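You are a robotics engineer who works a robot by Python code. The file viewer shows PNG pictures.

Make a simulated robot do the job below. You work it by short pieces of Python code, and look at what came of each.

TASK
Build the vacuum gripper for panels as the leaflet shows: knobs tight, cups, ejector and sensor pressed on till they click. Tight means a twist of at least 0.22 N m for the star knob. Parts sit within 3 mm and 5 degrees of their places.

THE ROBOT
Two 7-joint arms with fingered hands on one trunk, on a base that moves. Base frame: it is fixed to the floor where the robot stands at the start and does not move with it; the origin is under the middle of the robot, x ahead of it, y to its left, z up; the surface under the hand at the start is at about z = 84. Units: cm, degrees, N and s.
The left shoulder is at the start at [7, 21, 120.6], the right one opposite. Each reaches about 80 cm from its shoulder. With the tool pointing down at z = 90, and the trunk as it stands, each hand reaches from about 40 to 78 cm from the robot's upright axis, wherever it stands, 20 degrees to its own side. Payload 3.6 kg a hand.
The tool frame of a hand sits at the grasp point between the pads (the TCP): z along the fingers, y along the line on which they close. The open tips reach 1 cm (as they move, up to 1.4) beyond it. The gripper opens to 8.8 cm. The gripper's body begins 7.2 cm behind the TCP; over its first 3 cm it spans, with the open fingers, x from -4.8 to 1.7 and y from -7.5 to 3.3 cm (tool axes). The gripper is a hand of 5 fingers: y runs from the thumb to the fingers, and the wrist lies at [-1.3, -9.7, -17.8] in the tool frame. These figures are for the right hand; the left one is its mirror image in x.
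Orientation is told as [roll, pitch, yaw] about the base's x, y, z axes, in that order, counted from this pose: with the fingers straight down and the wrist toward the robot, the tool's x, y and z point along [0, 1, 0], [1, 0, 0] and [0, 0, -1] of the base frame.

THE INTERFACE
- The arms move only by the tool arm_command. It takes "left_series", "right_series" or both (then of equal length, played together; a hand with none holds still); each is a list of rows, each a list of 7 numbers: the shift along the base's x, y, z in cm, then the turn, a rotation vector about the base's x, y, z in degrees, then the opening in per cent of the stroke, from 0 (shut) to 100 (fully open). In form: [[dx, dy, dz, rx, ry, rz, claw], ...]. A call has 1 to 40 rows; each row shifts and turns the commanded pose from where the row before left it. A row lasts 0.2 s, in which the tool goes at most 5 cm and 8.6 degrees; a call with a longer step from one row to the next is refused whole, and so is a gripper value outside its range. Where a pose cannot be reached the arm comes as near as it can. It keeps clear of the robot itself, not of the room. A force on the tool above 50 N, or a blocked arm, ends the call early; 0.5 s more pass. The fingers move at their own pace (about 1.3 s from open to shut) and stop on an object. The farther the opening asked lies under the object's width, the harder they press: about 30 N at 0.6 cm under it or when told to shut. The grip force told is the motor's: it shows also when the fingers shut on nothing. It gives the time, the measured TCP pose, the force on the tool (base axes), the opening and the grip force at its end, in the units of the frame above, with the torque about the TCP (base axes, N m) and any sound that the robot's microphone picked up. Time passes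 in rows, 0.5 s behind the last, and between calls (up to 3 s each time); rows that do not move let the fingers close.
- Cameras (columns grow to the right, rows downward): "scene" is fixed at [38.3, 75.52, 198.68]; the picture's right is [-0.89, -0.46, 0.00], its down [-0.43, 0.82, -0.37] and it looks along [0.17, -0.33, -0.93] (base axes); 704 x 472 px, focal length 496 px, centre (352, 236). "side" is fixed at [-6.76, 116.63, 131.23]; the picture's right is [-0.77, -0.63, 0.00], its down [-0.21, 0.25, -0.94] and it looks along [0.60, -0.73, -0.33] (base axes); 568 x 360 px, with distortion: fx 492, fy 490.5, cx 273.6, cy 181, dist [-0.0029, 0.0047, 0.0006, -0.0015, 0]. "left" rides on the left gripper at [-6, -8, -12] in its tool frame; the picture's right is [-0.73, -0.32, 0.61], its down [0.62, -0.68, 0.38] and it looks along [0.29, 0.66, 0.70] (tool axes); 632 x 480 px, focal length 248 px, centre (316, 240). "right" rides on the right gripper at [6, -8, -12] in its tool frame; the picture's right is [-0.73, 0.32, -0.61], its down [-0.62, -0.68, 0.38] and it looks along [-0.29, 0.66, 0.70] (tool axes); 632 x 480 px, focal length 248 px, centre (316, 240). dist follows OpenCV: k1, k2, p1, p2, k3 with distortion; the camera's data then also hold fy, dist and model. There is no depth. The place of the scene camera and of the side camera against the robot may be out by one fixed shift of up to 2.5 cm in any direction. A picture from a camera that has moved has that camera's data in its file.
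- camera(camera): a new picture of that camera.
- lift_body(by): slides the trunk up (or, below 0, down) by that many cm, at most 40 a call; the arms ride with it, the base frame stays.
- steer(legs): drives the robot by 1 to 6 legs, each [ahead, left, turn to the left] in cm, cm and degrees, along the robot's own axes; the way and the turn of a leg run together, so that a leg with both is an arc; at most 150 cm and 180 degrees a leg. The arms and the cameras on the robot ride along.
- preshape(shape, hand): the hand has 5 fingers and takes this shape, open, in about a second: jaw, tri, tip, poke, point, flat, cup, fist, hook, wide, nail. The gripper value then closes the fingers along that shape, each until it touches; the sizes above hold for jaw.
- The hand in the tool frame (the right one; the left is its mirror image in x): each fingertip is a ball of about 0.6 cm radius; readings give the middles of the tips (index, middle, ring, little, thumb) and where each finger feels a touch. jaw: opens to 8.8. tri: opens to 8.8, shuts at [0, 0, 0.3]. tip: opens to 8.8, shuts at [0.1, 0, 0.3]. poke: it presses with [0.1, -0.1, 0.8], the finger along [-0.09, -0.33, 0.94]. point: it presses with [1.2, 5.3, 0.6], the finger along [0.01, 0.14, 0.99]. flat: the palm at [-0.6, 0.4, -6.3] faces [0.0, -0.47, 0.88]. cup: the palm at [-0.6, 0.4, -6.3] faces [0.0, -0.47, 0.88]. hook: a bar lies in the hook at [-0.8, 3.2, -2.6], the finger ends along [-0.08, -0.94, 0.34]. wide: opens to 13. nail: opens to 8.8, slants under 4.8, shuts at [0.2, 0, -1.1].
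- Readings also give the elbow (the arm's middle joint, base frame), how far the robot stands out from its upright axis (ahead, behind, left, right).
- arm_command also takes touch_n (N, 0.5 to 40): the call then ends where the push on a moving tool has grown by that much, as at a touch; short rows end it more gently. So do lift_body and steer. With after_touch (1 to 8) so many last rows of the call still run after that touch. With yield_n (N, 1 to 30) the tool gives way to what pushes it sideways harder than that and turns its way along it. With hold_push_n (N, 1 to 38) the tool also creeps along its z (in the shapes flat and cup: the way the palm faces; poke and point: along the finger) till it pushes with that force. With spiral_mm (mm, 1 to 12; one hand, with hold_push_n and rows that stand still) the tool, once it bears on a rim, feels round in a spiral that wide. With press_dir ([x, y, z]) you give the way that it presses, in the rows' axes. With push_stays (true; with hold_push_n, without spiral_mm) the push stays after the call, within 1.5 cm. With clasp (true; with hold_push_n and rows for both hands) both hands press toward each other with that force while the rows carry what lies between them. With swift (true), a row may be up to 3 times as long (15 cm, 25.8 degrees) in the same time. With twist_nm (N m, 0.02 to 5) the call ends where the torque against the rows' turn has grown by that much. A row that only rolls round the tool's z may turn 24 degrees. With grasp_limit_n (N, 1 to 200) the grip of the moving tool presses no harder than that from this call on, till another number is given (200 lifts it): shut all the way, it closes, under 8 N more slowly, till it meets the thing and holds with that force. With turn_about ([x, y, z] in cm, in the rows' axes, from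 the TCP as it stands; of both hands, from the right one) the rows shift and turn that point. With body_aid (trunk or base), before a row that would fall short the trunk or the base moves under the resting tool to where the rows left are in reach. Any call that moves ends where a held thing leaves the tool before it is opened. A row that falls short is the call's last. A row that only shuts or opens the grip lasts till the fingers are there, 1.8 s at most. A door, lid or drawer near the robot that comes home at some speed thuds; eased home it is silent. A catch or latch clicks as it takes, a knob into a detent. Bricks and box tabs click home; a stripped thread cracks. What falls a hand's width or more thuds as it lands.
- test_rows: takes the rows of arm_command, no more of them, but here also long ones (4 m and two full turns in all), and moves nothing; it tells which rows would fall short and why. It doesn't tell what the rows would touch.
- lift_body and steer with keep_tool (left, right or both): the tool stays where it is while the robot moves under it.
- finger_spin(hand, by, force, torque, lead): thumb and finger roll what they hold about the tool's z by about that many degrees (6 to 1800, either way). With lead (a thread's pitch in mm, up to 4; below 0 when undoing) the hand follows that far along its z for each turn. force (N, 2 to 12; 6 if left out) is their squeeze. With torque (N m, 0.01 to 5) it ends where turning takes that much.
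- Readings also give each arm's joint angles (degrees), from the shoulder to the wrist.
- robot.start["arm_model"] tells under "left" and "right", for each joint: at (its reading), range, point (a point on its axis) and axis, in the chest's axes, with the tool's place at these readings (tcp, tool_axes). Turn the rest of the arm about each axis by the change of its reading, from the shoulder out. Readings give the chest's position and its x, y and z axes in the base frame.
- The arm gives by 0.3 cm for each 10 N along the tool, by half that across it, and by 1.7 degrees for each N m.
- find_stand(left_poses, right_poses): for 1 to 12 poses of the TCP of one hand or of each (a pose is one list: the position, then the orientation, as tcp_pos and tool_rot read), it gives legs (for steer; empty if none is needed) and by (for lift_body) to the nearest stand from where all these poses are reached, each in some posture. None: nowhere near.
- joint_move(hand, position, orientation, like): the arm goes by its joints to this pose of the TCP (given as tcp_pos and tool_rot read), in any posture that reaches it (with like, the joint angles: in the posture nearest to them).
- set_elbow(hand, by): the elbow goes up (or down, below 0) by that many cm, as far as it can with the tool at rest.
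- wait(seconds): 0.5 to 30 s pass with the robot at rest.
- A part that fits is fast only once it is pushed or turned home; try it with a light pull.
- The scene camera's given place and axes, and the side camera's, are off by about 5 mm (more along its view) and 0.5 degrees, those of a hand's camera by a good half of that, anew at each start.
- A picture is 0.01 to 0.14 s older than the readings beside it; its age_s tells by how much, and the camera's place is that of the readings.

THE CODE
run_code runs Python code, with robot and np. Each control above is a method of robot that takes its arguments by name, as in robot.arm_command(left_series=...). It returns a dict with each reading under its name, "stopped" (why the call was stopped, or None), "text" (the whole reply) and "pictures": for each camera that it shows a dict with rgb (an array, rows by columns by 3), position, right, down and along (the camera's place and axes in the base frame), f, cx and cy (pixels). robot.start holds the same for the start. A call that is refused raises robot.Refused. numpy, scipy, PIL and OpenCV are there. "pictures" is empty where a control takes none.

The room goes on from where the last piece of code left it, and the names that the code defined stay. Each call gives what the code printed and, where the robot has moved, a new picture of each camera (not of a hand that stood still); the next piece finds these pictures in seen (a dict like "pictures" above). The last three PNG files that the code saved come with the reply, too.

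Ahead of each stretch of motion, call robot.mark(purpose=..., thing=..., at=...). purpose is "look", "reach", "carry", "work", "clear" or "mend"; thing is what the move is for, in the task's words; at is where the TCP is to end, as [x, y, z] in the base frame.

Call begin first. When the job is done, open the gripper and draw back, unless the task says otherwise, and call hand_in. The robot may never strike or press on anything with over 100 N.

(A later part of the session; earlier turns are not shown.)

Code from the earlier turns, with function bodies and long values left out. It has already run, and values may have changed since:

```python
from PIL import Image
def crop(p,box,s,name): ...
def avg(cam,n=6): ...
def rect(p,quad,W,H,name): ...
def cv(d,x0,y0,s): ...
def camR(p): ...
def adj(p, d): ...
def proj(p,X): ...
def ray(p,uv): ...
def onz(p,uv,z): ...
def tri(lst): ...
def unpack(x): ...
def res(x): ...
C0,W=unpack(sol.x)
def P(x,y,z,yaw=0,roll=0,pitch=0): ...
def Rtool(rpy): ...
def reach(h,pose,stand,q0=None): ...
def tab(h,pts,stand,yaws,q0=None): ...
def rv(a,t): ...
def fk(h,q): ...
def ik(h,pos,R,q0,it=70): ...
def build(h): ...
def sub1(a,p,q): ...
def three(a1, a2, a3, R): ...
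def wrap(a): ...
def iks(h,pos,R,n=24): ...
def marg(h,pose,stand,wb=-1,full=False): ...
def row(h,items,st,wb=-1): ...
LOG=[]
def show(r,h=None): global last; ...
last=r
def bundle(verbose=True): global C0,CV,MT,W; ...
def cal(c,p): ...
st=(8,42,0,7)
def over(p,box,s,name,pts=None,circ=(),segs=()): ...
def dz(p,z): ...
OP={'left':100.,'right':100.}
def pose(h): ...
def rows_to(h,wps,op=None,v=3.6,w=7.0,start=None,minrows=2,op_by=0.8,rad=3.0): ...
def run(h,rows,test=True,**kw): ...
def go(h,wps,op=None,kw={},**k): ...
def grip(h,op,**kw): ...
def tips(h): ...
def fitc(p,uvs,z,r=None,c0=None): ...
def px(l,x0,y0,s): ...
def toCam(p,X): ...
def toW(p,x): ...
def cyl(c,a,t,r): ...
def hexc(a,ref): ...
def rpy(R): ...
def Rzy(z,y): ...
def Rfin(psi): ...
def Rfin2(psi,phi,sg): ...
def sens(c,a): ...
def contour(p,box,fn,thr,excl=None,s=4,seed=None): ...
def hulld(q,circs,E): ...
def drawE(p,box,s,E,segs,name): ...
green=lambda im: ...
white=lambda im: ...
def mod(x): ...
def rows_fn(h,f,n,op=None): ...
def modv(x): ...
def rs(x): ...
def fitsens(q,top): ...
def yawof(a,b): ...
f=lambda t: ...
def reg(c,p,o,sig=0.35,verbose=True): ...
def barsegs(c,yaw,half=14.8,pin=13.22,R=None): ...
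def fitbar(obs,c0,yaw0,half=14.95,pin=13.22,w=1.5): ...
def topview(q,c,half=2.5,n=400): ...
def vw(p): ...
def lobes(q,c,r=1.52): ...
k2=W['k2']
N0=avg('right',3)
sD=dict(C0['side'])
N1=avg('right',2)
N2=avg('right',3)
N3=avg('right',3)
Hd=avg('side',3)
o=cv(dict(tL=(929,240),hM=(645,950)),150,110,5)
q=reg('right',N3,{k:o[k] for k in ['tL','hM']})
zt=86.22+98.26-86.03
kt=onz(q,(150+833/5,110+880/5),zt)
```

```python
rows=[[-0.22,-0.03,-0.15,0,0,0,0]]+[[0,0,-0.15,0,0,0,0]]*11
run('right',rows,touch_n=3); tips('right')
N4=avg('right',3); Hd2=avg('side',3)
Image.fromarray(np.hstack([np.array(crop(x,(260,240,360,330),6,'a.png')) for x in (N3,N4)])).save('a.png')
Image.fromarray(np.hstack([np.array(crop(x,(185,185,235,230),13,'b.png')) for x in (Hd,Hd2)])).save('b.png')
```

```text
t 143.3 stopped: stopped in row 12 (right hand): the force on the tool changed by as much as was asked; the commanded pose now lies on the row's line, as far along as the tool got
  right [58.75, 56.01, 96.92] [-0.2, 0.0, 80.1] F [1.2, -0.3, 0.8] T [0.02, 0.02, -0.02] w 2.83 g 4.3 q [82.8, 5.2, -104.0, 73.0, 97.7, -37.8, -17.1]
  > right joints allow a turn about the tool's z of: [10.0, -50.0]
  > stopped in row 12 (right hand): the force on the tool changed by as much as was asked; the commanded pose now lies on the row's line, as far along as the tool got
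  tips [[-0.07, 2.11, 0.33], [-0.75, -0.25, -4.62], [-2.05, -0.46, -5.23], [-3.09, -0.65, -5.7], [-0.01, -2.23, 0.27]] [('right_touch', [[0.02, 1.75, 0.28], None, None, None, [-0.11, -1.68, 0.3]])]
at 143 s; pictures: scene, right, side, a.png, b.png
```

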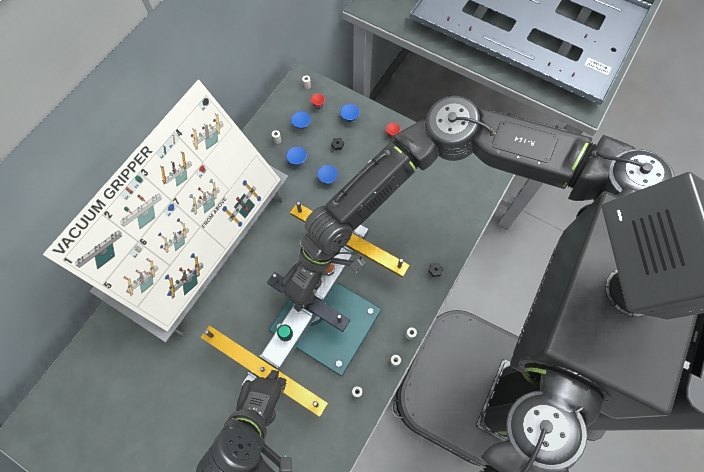

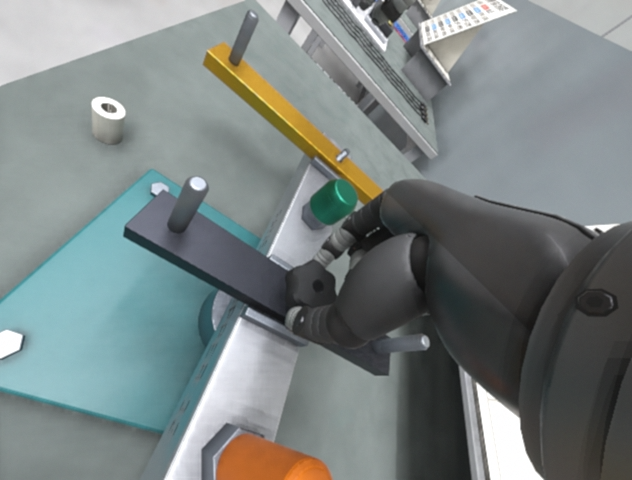

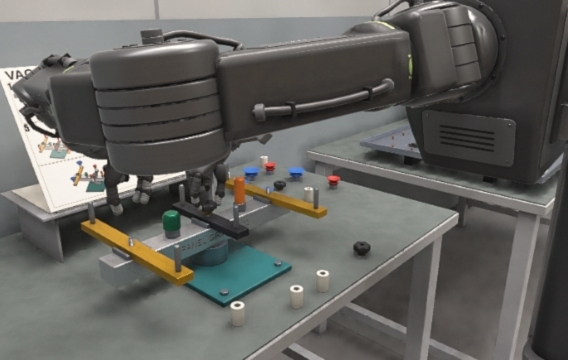

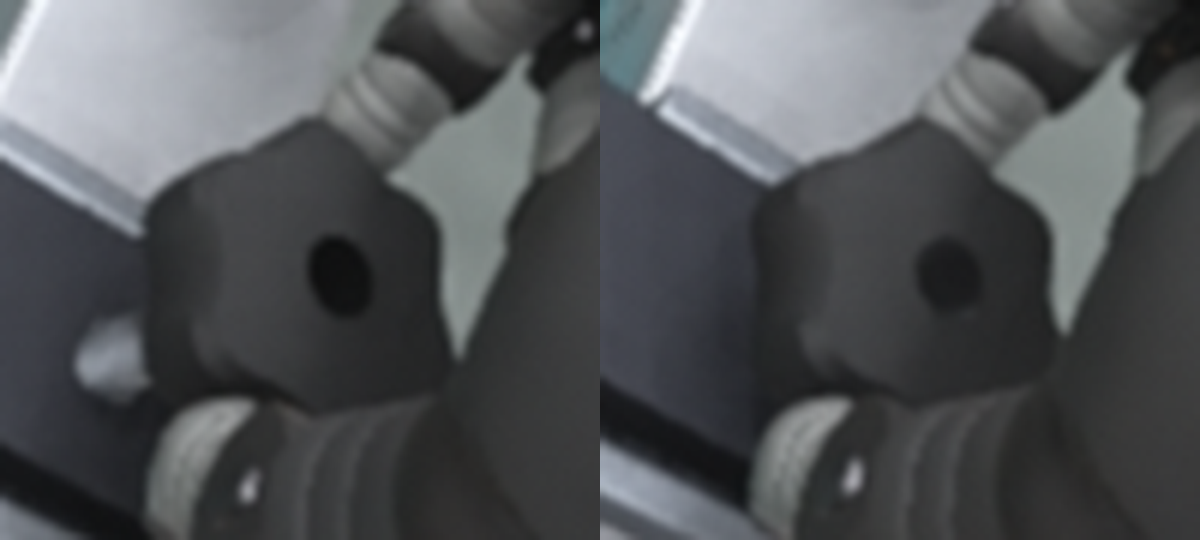

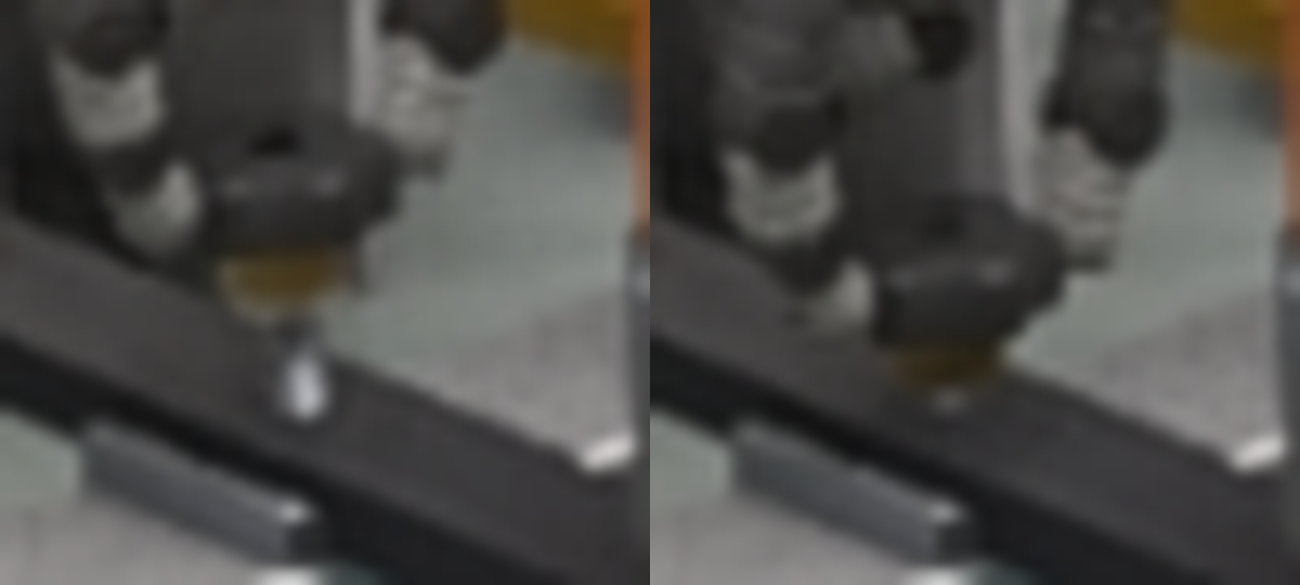

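```python
robot.mark(purpose='work',thing='star knob',at=[58.8,56.0,96.4])
r=show(robot.finger_spin(hand='right',by=360,force=7,torque=0.3,lead=1.5),'right'); tips('right')
N5=avg('right',3); Hd3=avg('side',3)
Image.fromarray(np.hstack([np.array(crop(x,(260,240,360,330),6,'a.png')) for x in (N4,N5)])).save('a.png')
Image.fromarray(np.hstack([np.array(crop(x,(185,185,235,230),13,'b.png')) for x in (Hd2,Hd3)])).save('b.png')
```

```text
t 165.7 stopped: None
  right [58.92, 56.12, 96.61] [-0.1, 0.0, 80.1] F [0.2, 0.6, -0.2] T [0.03, 0.0, 0.0] w 3.12 g 0.1 q [82.5, 5.2, -103.9, 72.8, 97.7, -37.8, -17.4]
  > fingers rolled: 362.0
  > strokes: 11
  tips [[0.87, 2.37, 0.38], [-0.73, -0.3, -4.12], [-2.11, -0.43, -4.72], [-3.1, -0.63, -5.36], [-0.85, -2.46, 0.27]] []
at 166 s; pictures: scene, right, side, a.png, b.png
```

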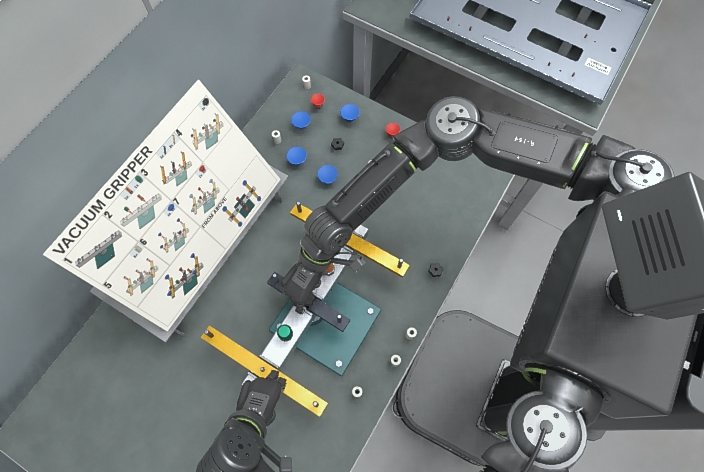

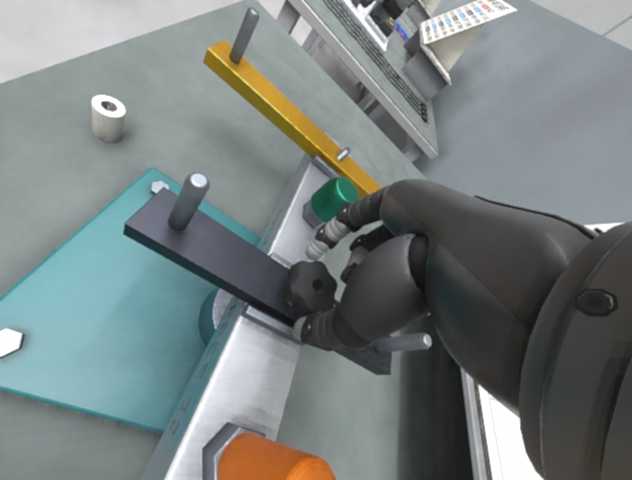

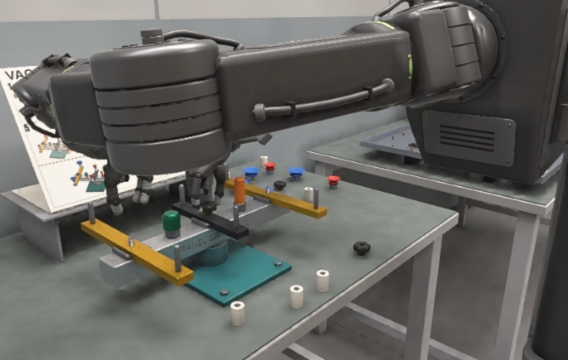

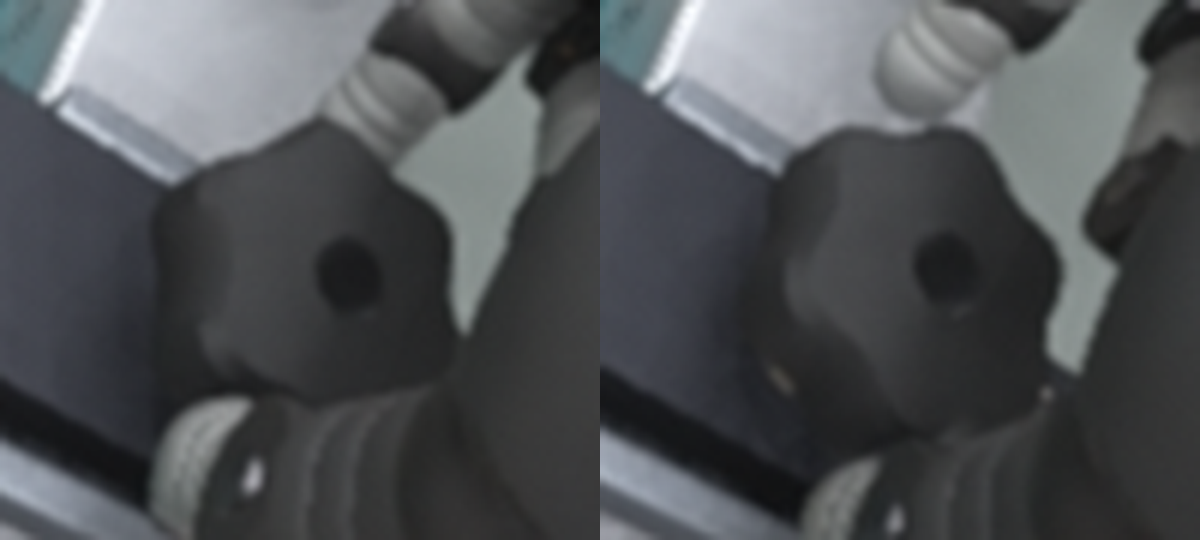

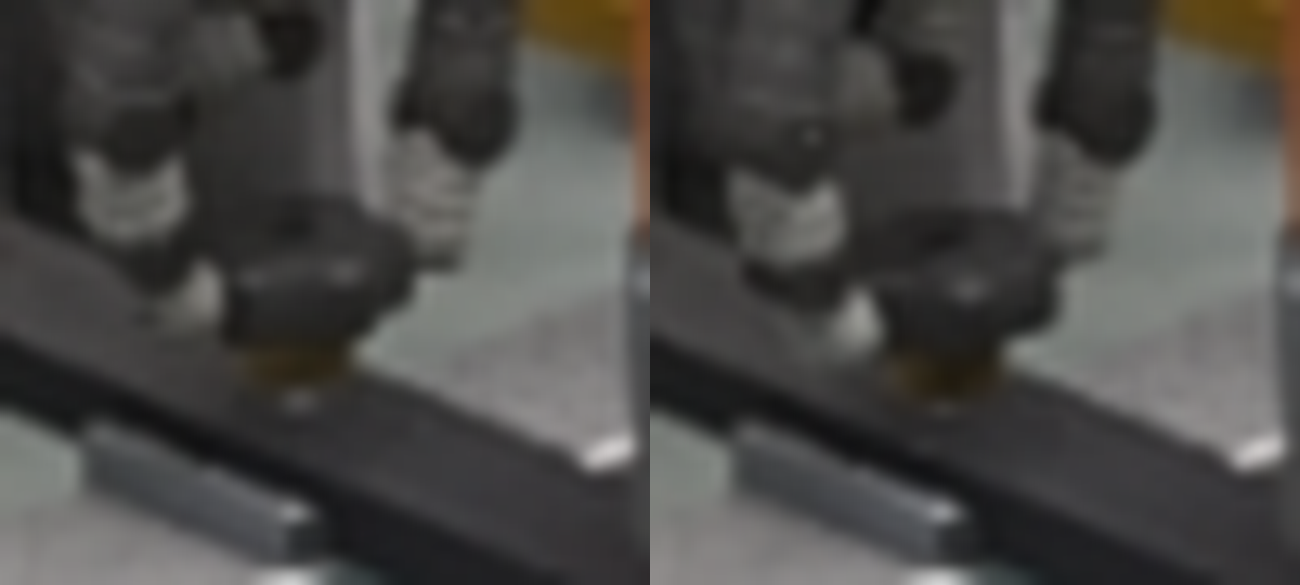

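```python
r=show(robot.finger_spin(hand='right',by=1300,force=7,torque=0.3,lead=1.4),'right'); tips('right')
N6=avg('right',3); Hd4=avg('side',3)
Image.fromarray(np.hstack([np.array(crop(x,(260,240,360,330),6,'a.png')) for x in (N5,N6)])).save('a.png')
Image.fromarray(np.hstack([np.array(crop(x,(185,185,235,230),13,'b.png')) for x in (Hd3,Hd4)])).save('b.png')
```

```text
t 213.9 stopped: the arm has no room for the strokes
  right [58.7, 56.03, 96.19] [-0.2, 0.0, 80.0] F [-0.5, 1.1, 0.5] T [0.0, 0.01, 0.0] w 2.99 g 8.8 q [82.0, 5.1, -104.0, 72.7, 97.0, -37.4, -17.0]
  > fingers rolled: 774.0
  > strokes: 20
  > stopped: the arm has no room for the strokes
  tips [[-0.04, 2.01, 0.28], [-0.75, -0.19, -4.91], [-2.03, -0.43, -5.38], [-3.09, -0.53, -5.9], [0.07, -2.11, 0.16]] [('right_touch', [[-0.19, 1.69, 0.29], None, None, None, [-0.1, -1.78, 0.28]])]
at 214 s; pictures: scene, right, side, a.png, b.png
```

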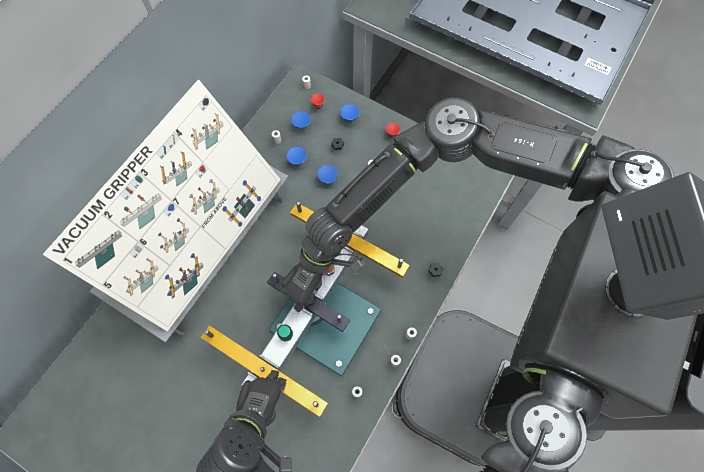

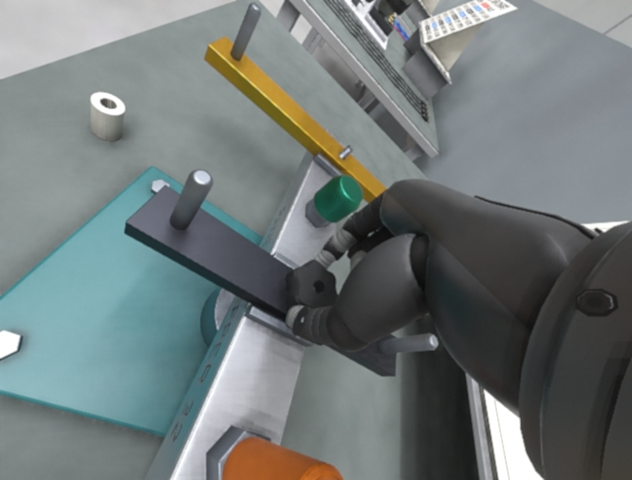

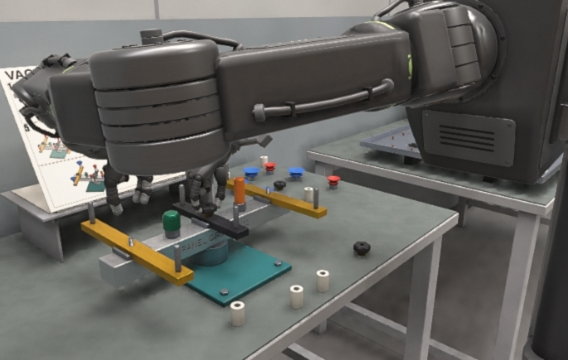

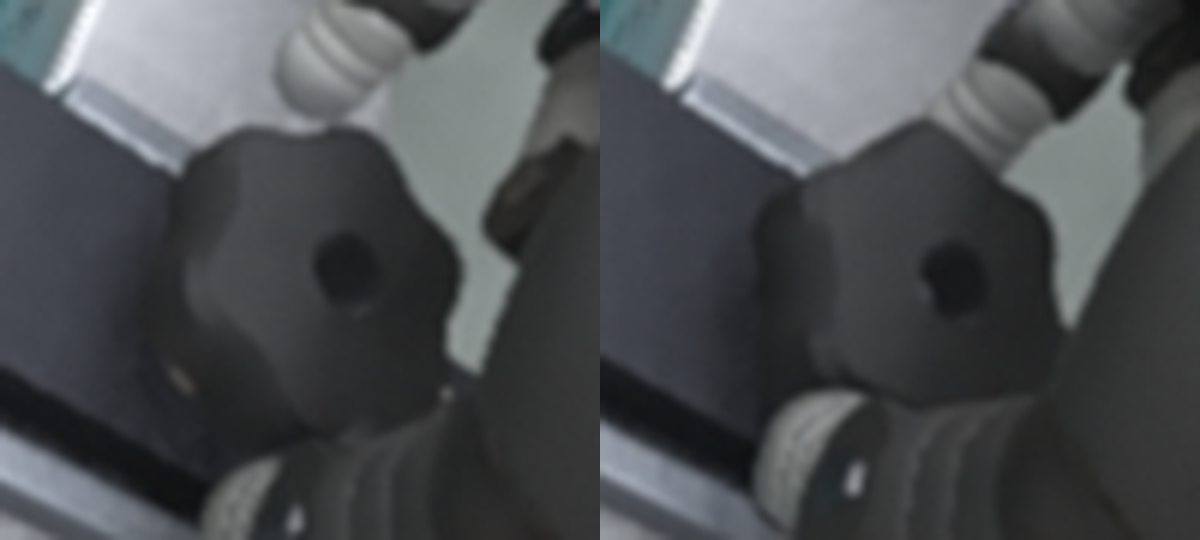

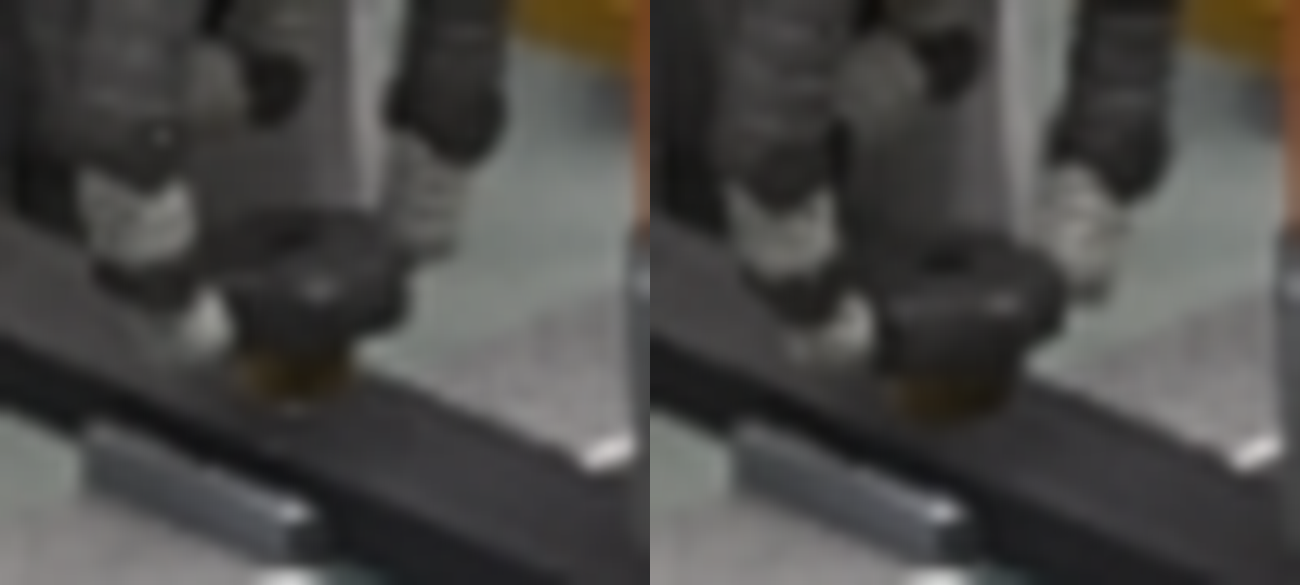

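```python
for d in (-4,4):
    for n in (5,10,15):
        print(d*n,robot.test_rows(right_series=[[0,0,0,0,0,d,0]]*n)['text'].split('\nright fingertips')[0])
p,_=pose('right')
for y in (110,95,80,65,50,35,20): print(y,marg('right',P(*p,y),st,full=True))
print(last['right_elbow'],last['chest position'])
```

```text
-20 every row is in reach
-40 every row is in reach
-60 every row is in reach
20 every row is in reach
40 every row is in reach
60 right hand would fall short: row 14, 15 (row 14: joint 6 at its end (1 is at the shoulder); short by 0.0 cm and 4.0 degrees; no clear posture reaches the last pose from here; it does with the base 10.0 cm ahead and 0.0 to the left; it does with the tool turned by [23.0, -19.0, 0.0] degrees about the base axes; with body_aid the robot looks for a place from which the rows are in reach)
110 (np.float64(18.787393663149373), array([ 75.41,  -4.21, -92.72,  48.46, 114.74, -61.45, -68.14]), array([ 36.11, -16.03,  -7.71]))
95 (np.float64(24.497909938955246), array([ 70.96,   1.5 , -85.65,  61.02,  96.55, -55.31, -44.3 ]), array([ 35.88, -19.08,  -9.75]))
80 (np.float64(28.02031053247228), array([ 70.78,   5.02, -87.33,  70.36,  83.01, -49.03, -18.92]), array([ 35.89, -20.97,  -9.94]))
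65 (np.float64(29.55944403482613), array([ 70.78,   6.56, -88.97,  77.14,  66.64, -48.06,   8.4 ]), array([ 35.85, -21.79, -10.02]))
50 (np.float64(28.741936472257578), array([ 77.25,   5.74, -98.89,  81.5 ,  56.21, -47.01,  38.77]), array([ 36.69, -21.39,  -7.16]))
35 (np.float64(25.369879358174586), array([ 77.45,   3.67, -99.87,  83.38,  46.47, -55.63,  60.1 ]), array([ 36.69, -20.29,  -7.1 ]))
20 (np.float64(20.177218466995726), array([  83.68,   -1.27, -108.06,   82.75,   46.97,  -60.82,   81.96]), array([ 37.05, -17.74,  -4.18]))
[45.27, 21.25, 122.61] [8.18, 42.1, 127.43]
at 214 s; pictures: scene, side
```

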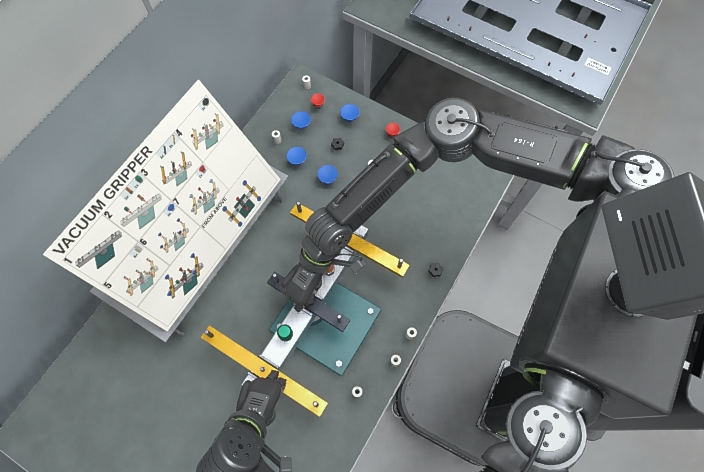

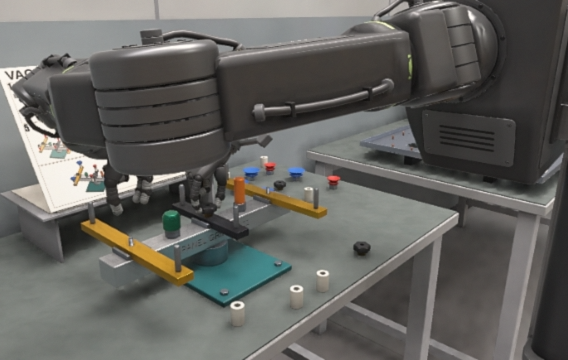

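```python
OP['right']=0
run('right',[[0,0,0,0,0,0,0]]*3,test=False,grasp_limit_n=22); tips('right')
N7=avg('right',2)
run('right',[[0,0,0,0,0,-2.0,0]]*25,twist_nm=0.3); tips('right')
N8=avg('right',2)
Image.fromarray(np.hstack([np.array(crop(x,(260,230,370,340),6,'a.png')) for x in (N7,N8)])).save('a.png')
```

```text
t 214.7 stopped: None
  right [58.67, 56.04, 96.19] [-0.1, -0.1, 79.8] F [-1.0, 1.2, 0.5] T [0.0, 0.01, 0.01] w 2.49 g 22.2 q [82.0, 5.1, -104.0, 72.8, 97.0, -37.3, -16.9]
  > right joints allow a turn about the tool's z of: [10.0, -50.0]
  tips [[0.05, 1.85, 0.33], [-0.75, -0.19, -4.91], [-2.12, -0.28, -5.43], [-3.11, -0.46, -5.89], [0.03, -1.99, 0.21]] [('right_touch', [[-0.18, 1.55, 0.24], None, None, None, [-0.1, -1.75, 0.23]])]
t 221.8 stopped: None
  right [58.81, 56.96, 96.52] [-0.1, -0.3, 30.6] F [4.9, 24.7, 0.0] T [0.05, -0.01, 0.19] w 1.41 g 22.2 q [85.5, 1.3, -109.3, 85.2, 48.4, -53.0, 73.9]
  > right joints allow a turn about the tool's z of: [60.0, -30.0]
  tips [[0.13, 1.21, 0.25], [-0.75, -0.19, -4.91], [-2.12, -0.28, -5.43], [-3.1, -0.41, -6.04], [0.77, 0.82, -0.63]] [('right_touch', [[0.24, 0.97, 0.19], None, None, None, None])]
at 222 s; pictures: scene, right, side, a.png
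```

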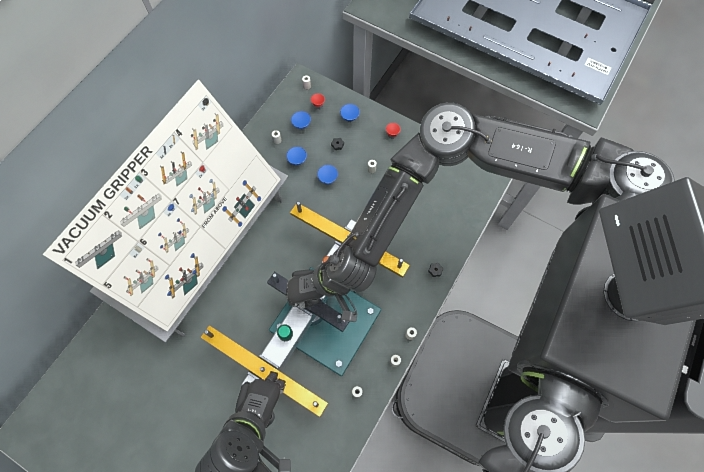

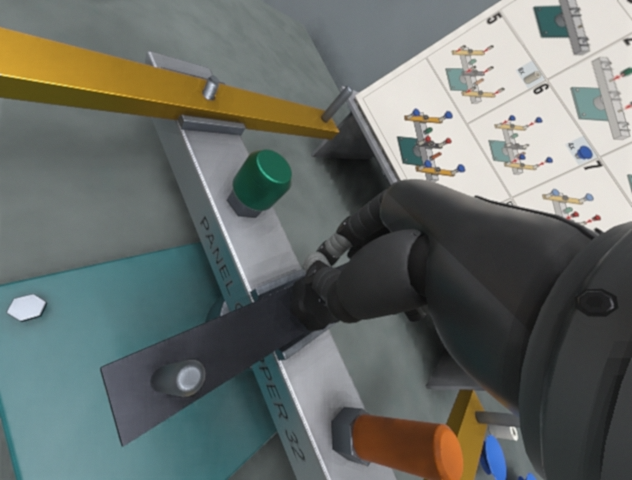

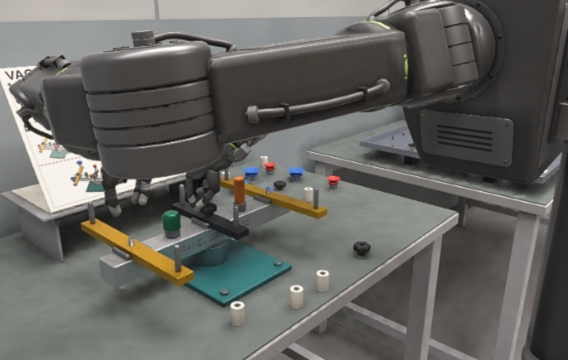

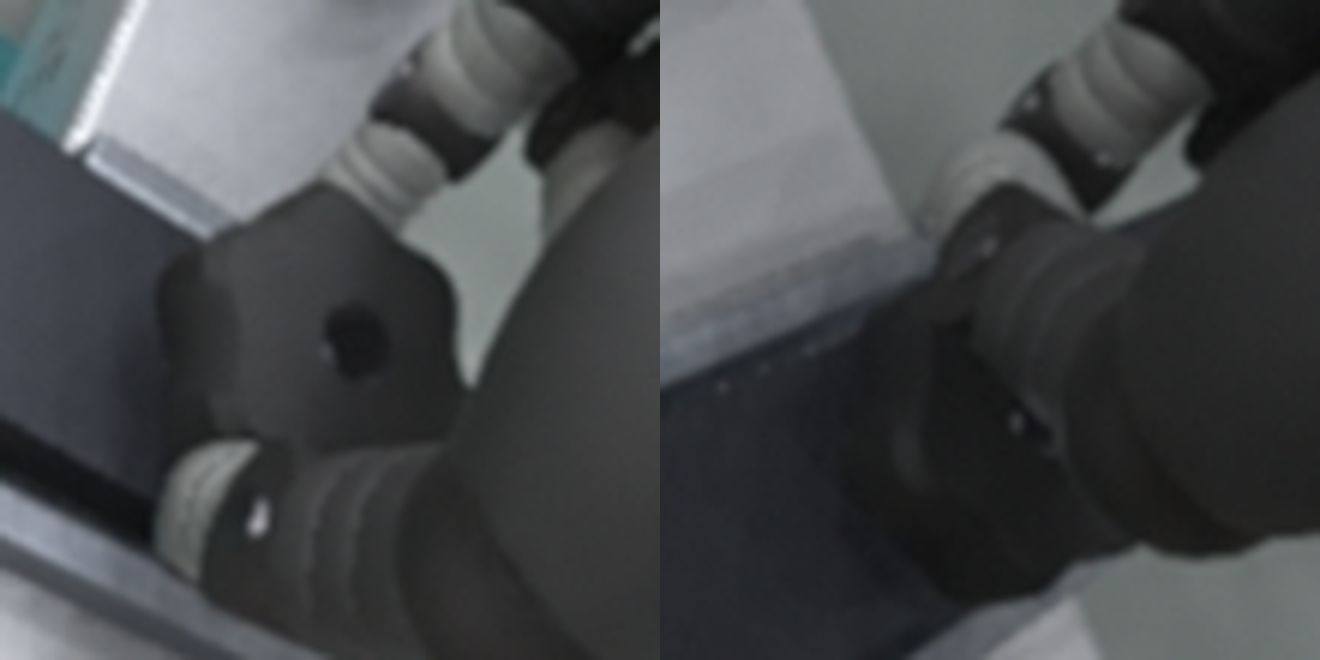

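```python
robot.mark(purpose='mend',thing='star knob',at=[58.9,56.1,96.2])
grip('right',52,grasp_limit_n=12); tips('right')
N9=avg('right',3); Hd5=avg('side',3); q=cal('right',N9)
over(q,(260,230,370,340),9,'a.png',circ=[(dz(W['tM'],96.62),1.72),(dz(W['tM'],96.62),.4)])
Image.fromarray(np.hstack([np.array(crop(x,(185,185,235,230),13,'b.png')) for x in (Hd4,Hd5)])).save('b.png')
im=np.hstack([topview(cal('right',N6),dz(W['tM'],96.62)),topview(q,dz(W['tM'],96.62))]); Image.fromarray(np.clip(im*2.5,0,255).astype(np.uint8)).save('c.png')
```

```text
t 224.1 stopped: None
  right [58.62, 57.04, 96.56] [0.1, -0.2, 30.9] F [0.4, -0.2, 0.3] T [-0.03, 0.01, 0.03] w 4.77 g 0.1 q [85.2, 0.2, -109.0, 83.7, 49.1, -53.0, 72.8]
  > right joints allow a turn about the tool's z of: [60.0, -30.0]
  tips [[0.07, 2.94, 0.27], [-0.7, -0.27, -3.95], [-2.14, -0.6, -4.61], [-2.94, -0.71, -5.24], [-0.02, -2.94, 0.35]] []
at 224 s; pictures: scene, right, side, a.png, b.png, c.png
```

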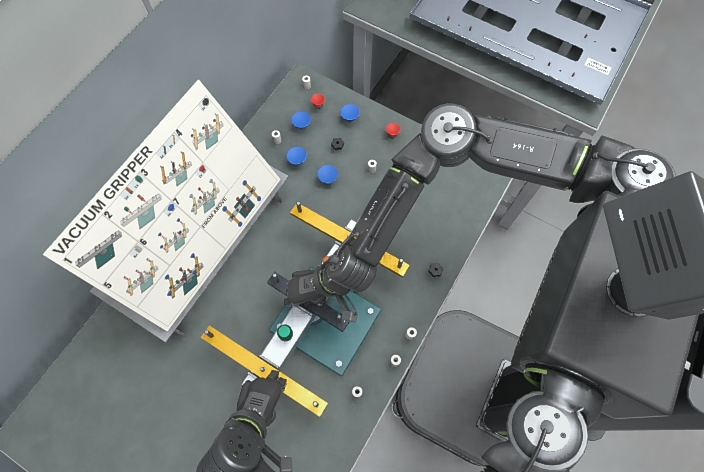

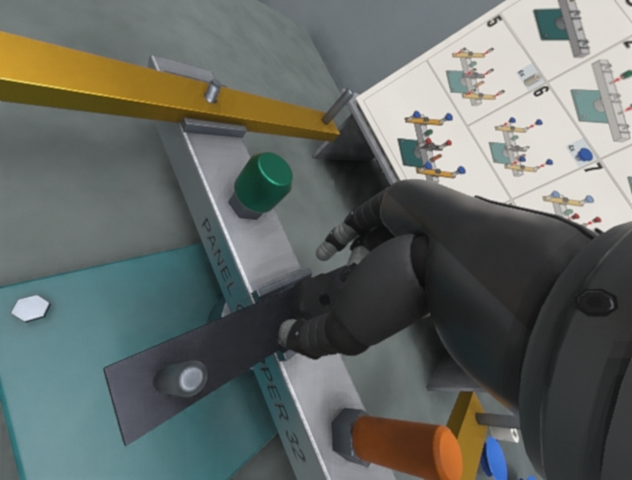

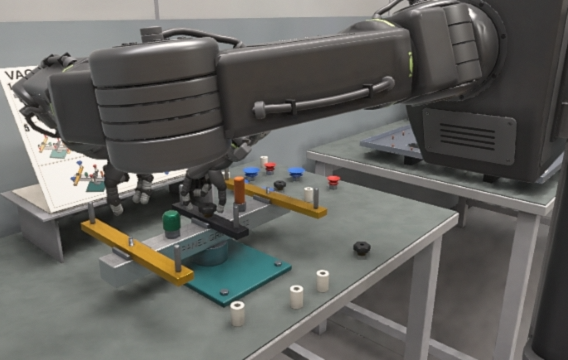

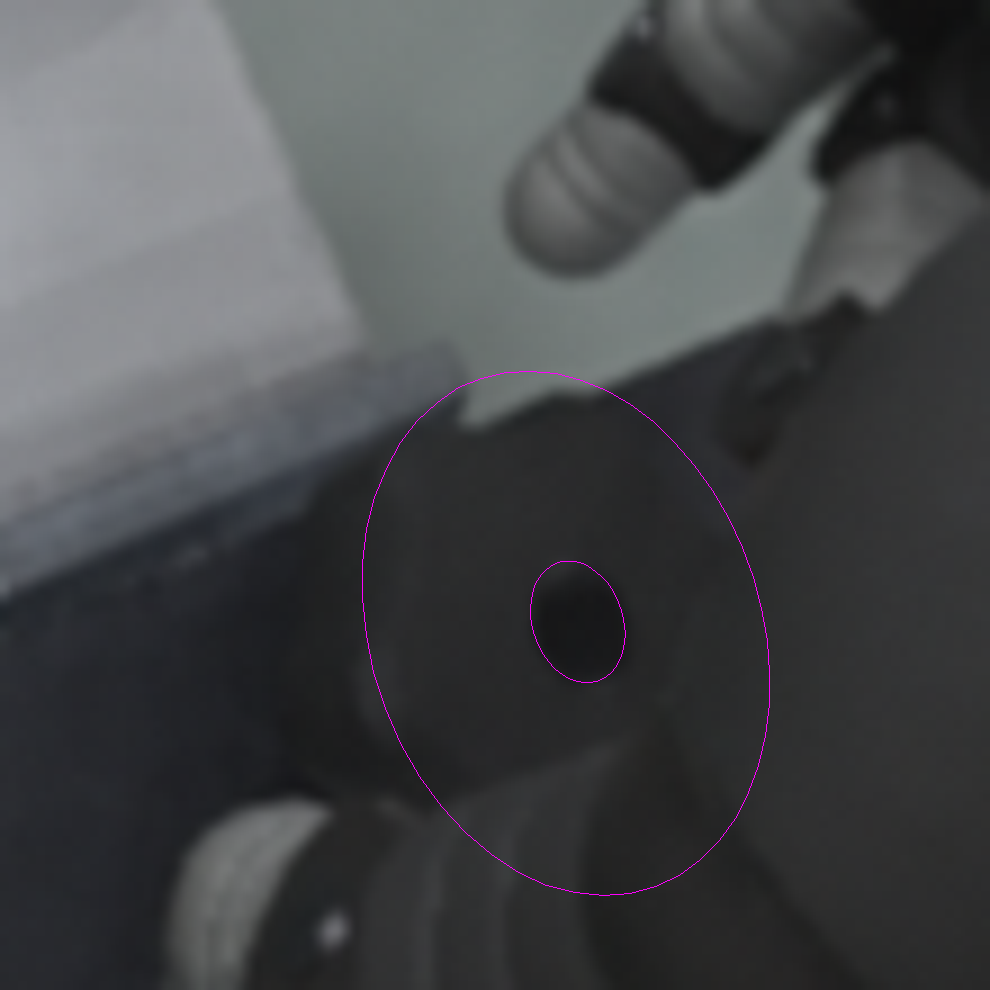

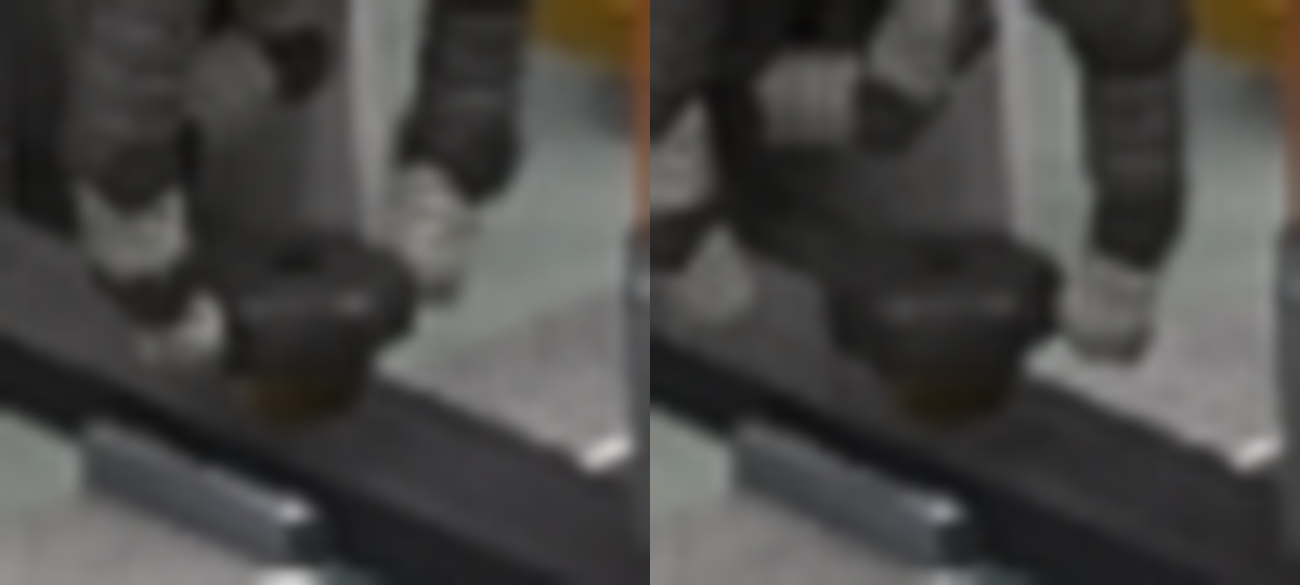

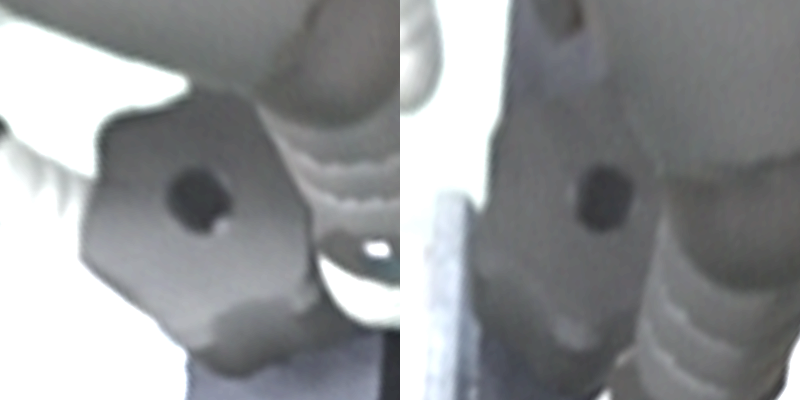

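```python
for t in LOG[-4:]: print([l for l in t.split('\n') if l.startswith(('robot x','chest','left_tcp','right_tcp','trunk'))])
```

```text
['left_tcp_pos: [52.98, 77.06, 105.1]', 'right_tcp_pos: [58.7, 56.03, 96.19]', 'trunk travel left (down, up): [-81.1, 12.9]', 'robot x, y, heading: [8.04, 41.93, 0.0]', 'chest position: [8.18, 42.1, 127.43]', 'chest axes: [[1.0, 0.0014, -0.0029], [-0.0014, 1.0, -0.002], [0.0029, 0.002, 1.0]]']
['left_tcp_pos: [52.95, 77.07, 105.1]', 'right_tcp_pos: [58.67, 56.04, 96.19]', 'trunk travel left (down, up): [-81.1, 12.9]', 'robot x, y, heading: [8.04, 41.93, 0.0]', 'chest position: [8.16, 42.1, 127.43]', 'chest axes: [[1.0, 0.0015, -0.0027], [-0.0015, 1.0, -0.0021], [0.0027, 0.0021, 1.0]]']
['left_tcp_pos: [53.08, 77.22, 105.03]', 'right_tcp_pos: [58.81, 56.96, 96.52]', 'trunk travel left (down, up): [-81.1, 12.9]', 'robot x, y, heading: [8.05, 41.94, 0.0]', 'chest position: [8.26, 42.88, 127.77]', 'chest axes: [[1.0, 0.0017, -0.0037], [-0.0017, 1.0, -0.0073], [0.0037, 0.0073, 1.0]]']
['left_tcp_pos: [52.93, 76.97, 105.08]', 'right_tcp_pos: [58.62, 57.04, 96.56]', 'trunk travel left (down, up): [-81.3, 12.7]', 'robot x, y, heading: [8.04, 41.93, 0.0]', 'chest position: [8.16, 42.14, 127.77]', 'chest axes: [[1.0, 0.0014, -0.0026], [-0.0014, 1.0, -0.0019], [0.0026, 0.0019, 1.0]]']
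at 224 s; pictures: none, as the robot has not moved
```

```python
tM=W['tM']
go('right',[(tM[0],tM[1],96.15,31)],v=.6)
robot.mark(purpose='work',thing='star knob',at=[tM[0],tM[1],96.1])
r=show(robot.finger_spin(hand='right',by=150,force=10,torque=0.28,lead=1.4),'right'); tips('right')
N10=avg('right',3); q2=cal('right',N10)
im=np.hstack([topview(q,dz(W['tM'],96.62)),topview(q2,dz(W['tM'],96.62))]); Image.fromarray(np.clip(im*2.5,0,255).astype(np.uint8)).save('c.png')
```

```text
t 225.4 stopped: None
  right [59.05, 55.11, 96.03] [-0.3, 0.3, 30.0] F [-0.2, 0.2, -0.5] T [0.01, -0.02, 0.0] w 4.72 g 0.1 q [84.9, 2.9, -109.4, 85.5, 48.5, -53.1, 72.7]
  > right joints allow a turn about the tool's z of: [60.0, -30.0]
t 286.4 stopped: it turns too hard, or the strokes slip, at about 0.02 N m
  right [60.74, 54.4, 96.15] [-0.6, 0.7, 49.9] F [0.1, 0.6, -0.2] T [0.03, 0.0, 0.0] w 4.48 g 0.0 q [83.9, 6.4, -107.3, 80.1, 62.7, -40.2, 39.5]
  > fingers rolled: 150.0
  > strokes: 7
  > stopped: it turns too hard, or the strokes slip, at about 0.02 N m
  tips [[0.07, 2.94, 0.27], [-0.74, -0.35, -3.97], [-2.12, -0.51, -4.79], [-3.03, -0.69, -5.23], [-0.03, -2.89, 0.3]] []
at 286 s; pictures: scene, right, side, c.png
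```

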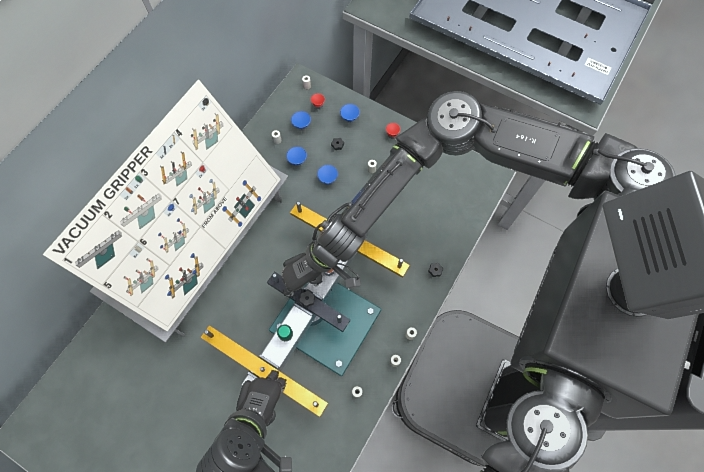

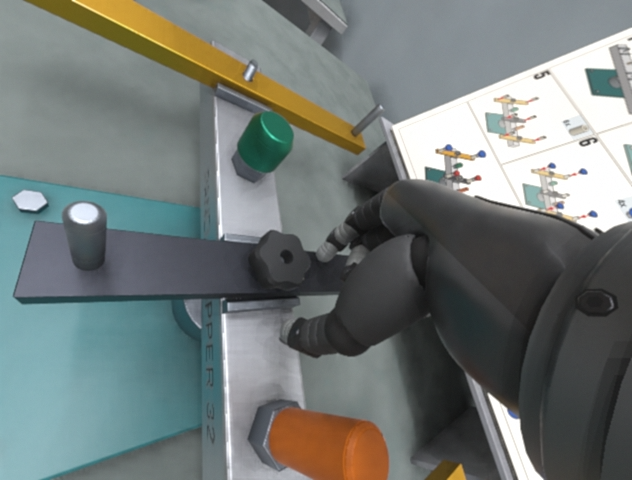

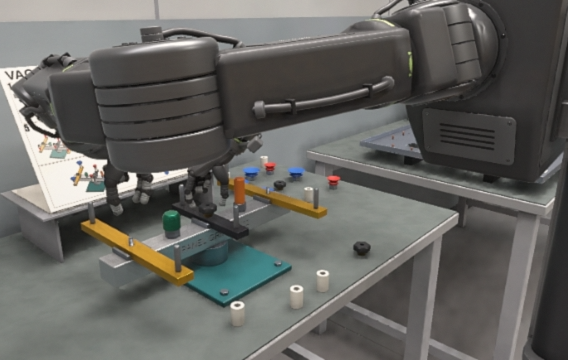

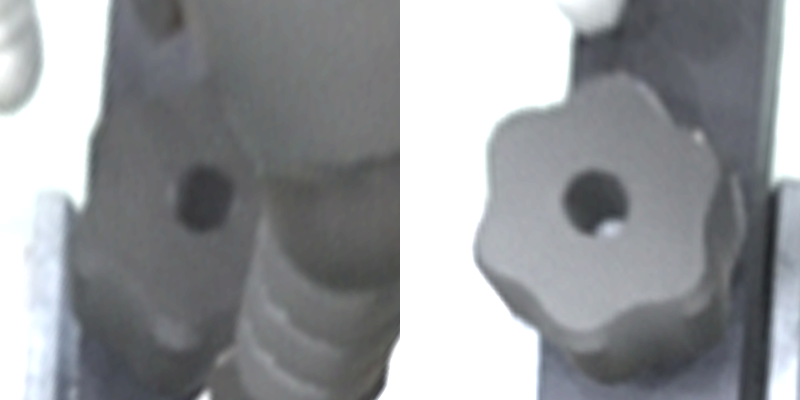

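```python
robot.mark(purpose='mend',thing='star knob',at=[tM[0],tM[1],96.1])
OP['right']=52
go('right',[(tM[0],tM[1],96.15,55)],v=1.0)
p,_=pose('right')
if np.hypot(*(p-tM)[:2])<.4:
    r=show(robot.preshape(shape='tri',hand='right'),'right'); OP['right']=100; tips('right')
N11=avg('right',3); q=cal('right',N11)
over(q,(250,220,380,350),7,'a.png',circ=[(dz(W['tM'],96.62),1.72),(dz(W['tM'],96.62),.4)])
```

```text
t 288.0 stopped: None
  right [58.87, 56.11, 96.19] [0.0, -0.5, 54.6] F [0.2, -0.1, -0.3] T [-0.01, -0.02, 0.03] w 4.48 g 0.0 q [83.2, 5.5, -106.9, 81.6, 62.9, -38.6, 36.8]
  > right joints allow a turn about the tool's z of: [90.0, -10.0]
t 288.9 stopped: None
  right [58.63, 55.75, 96.92] [-0.2, -1.4, 54.6] F [-2.3, -4.2, 12.7] T [0.04, -0.13, -0.05] w 7.44 g 0.1 q [83.7, 5.9, -106.6, 82.2, 62.6, -38.8, 37.3]
  tips [[0.73, 4.77, 0.22], [-0.81, 2.24, -0.09], [-2.12, -0.51, -4.79], [-3.03, -0.69, -5.23], [0.13, -5.08, 0.13]] []
at 290 s; pictures: scene, right, side, a.png
```

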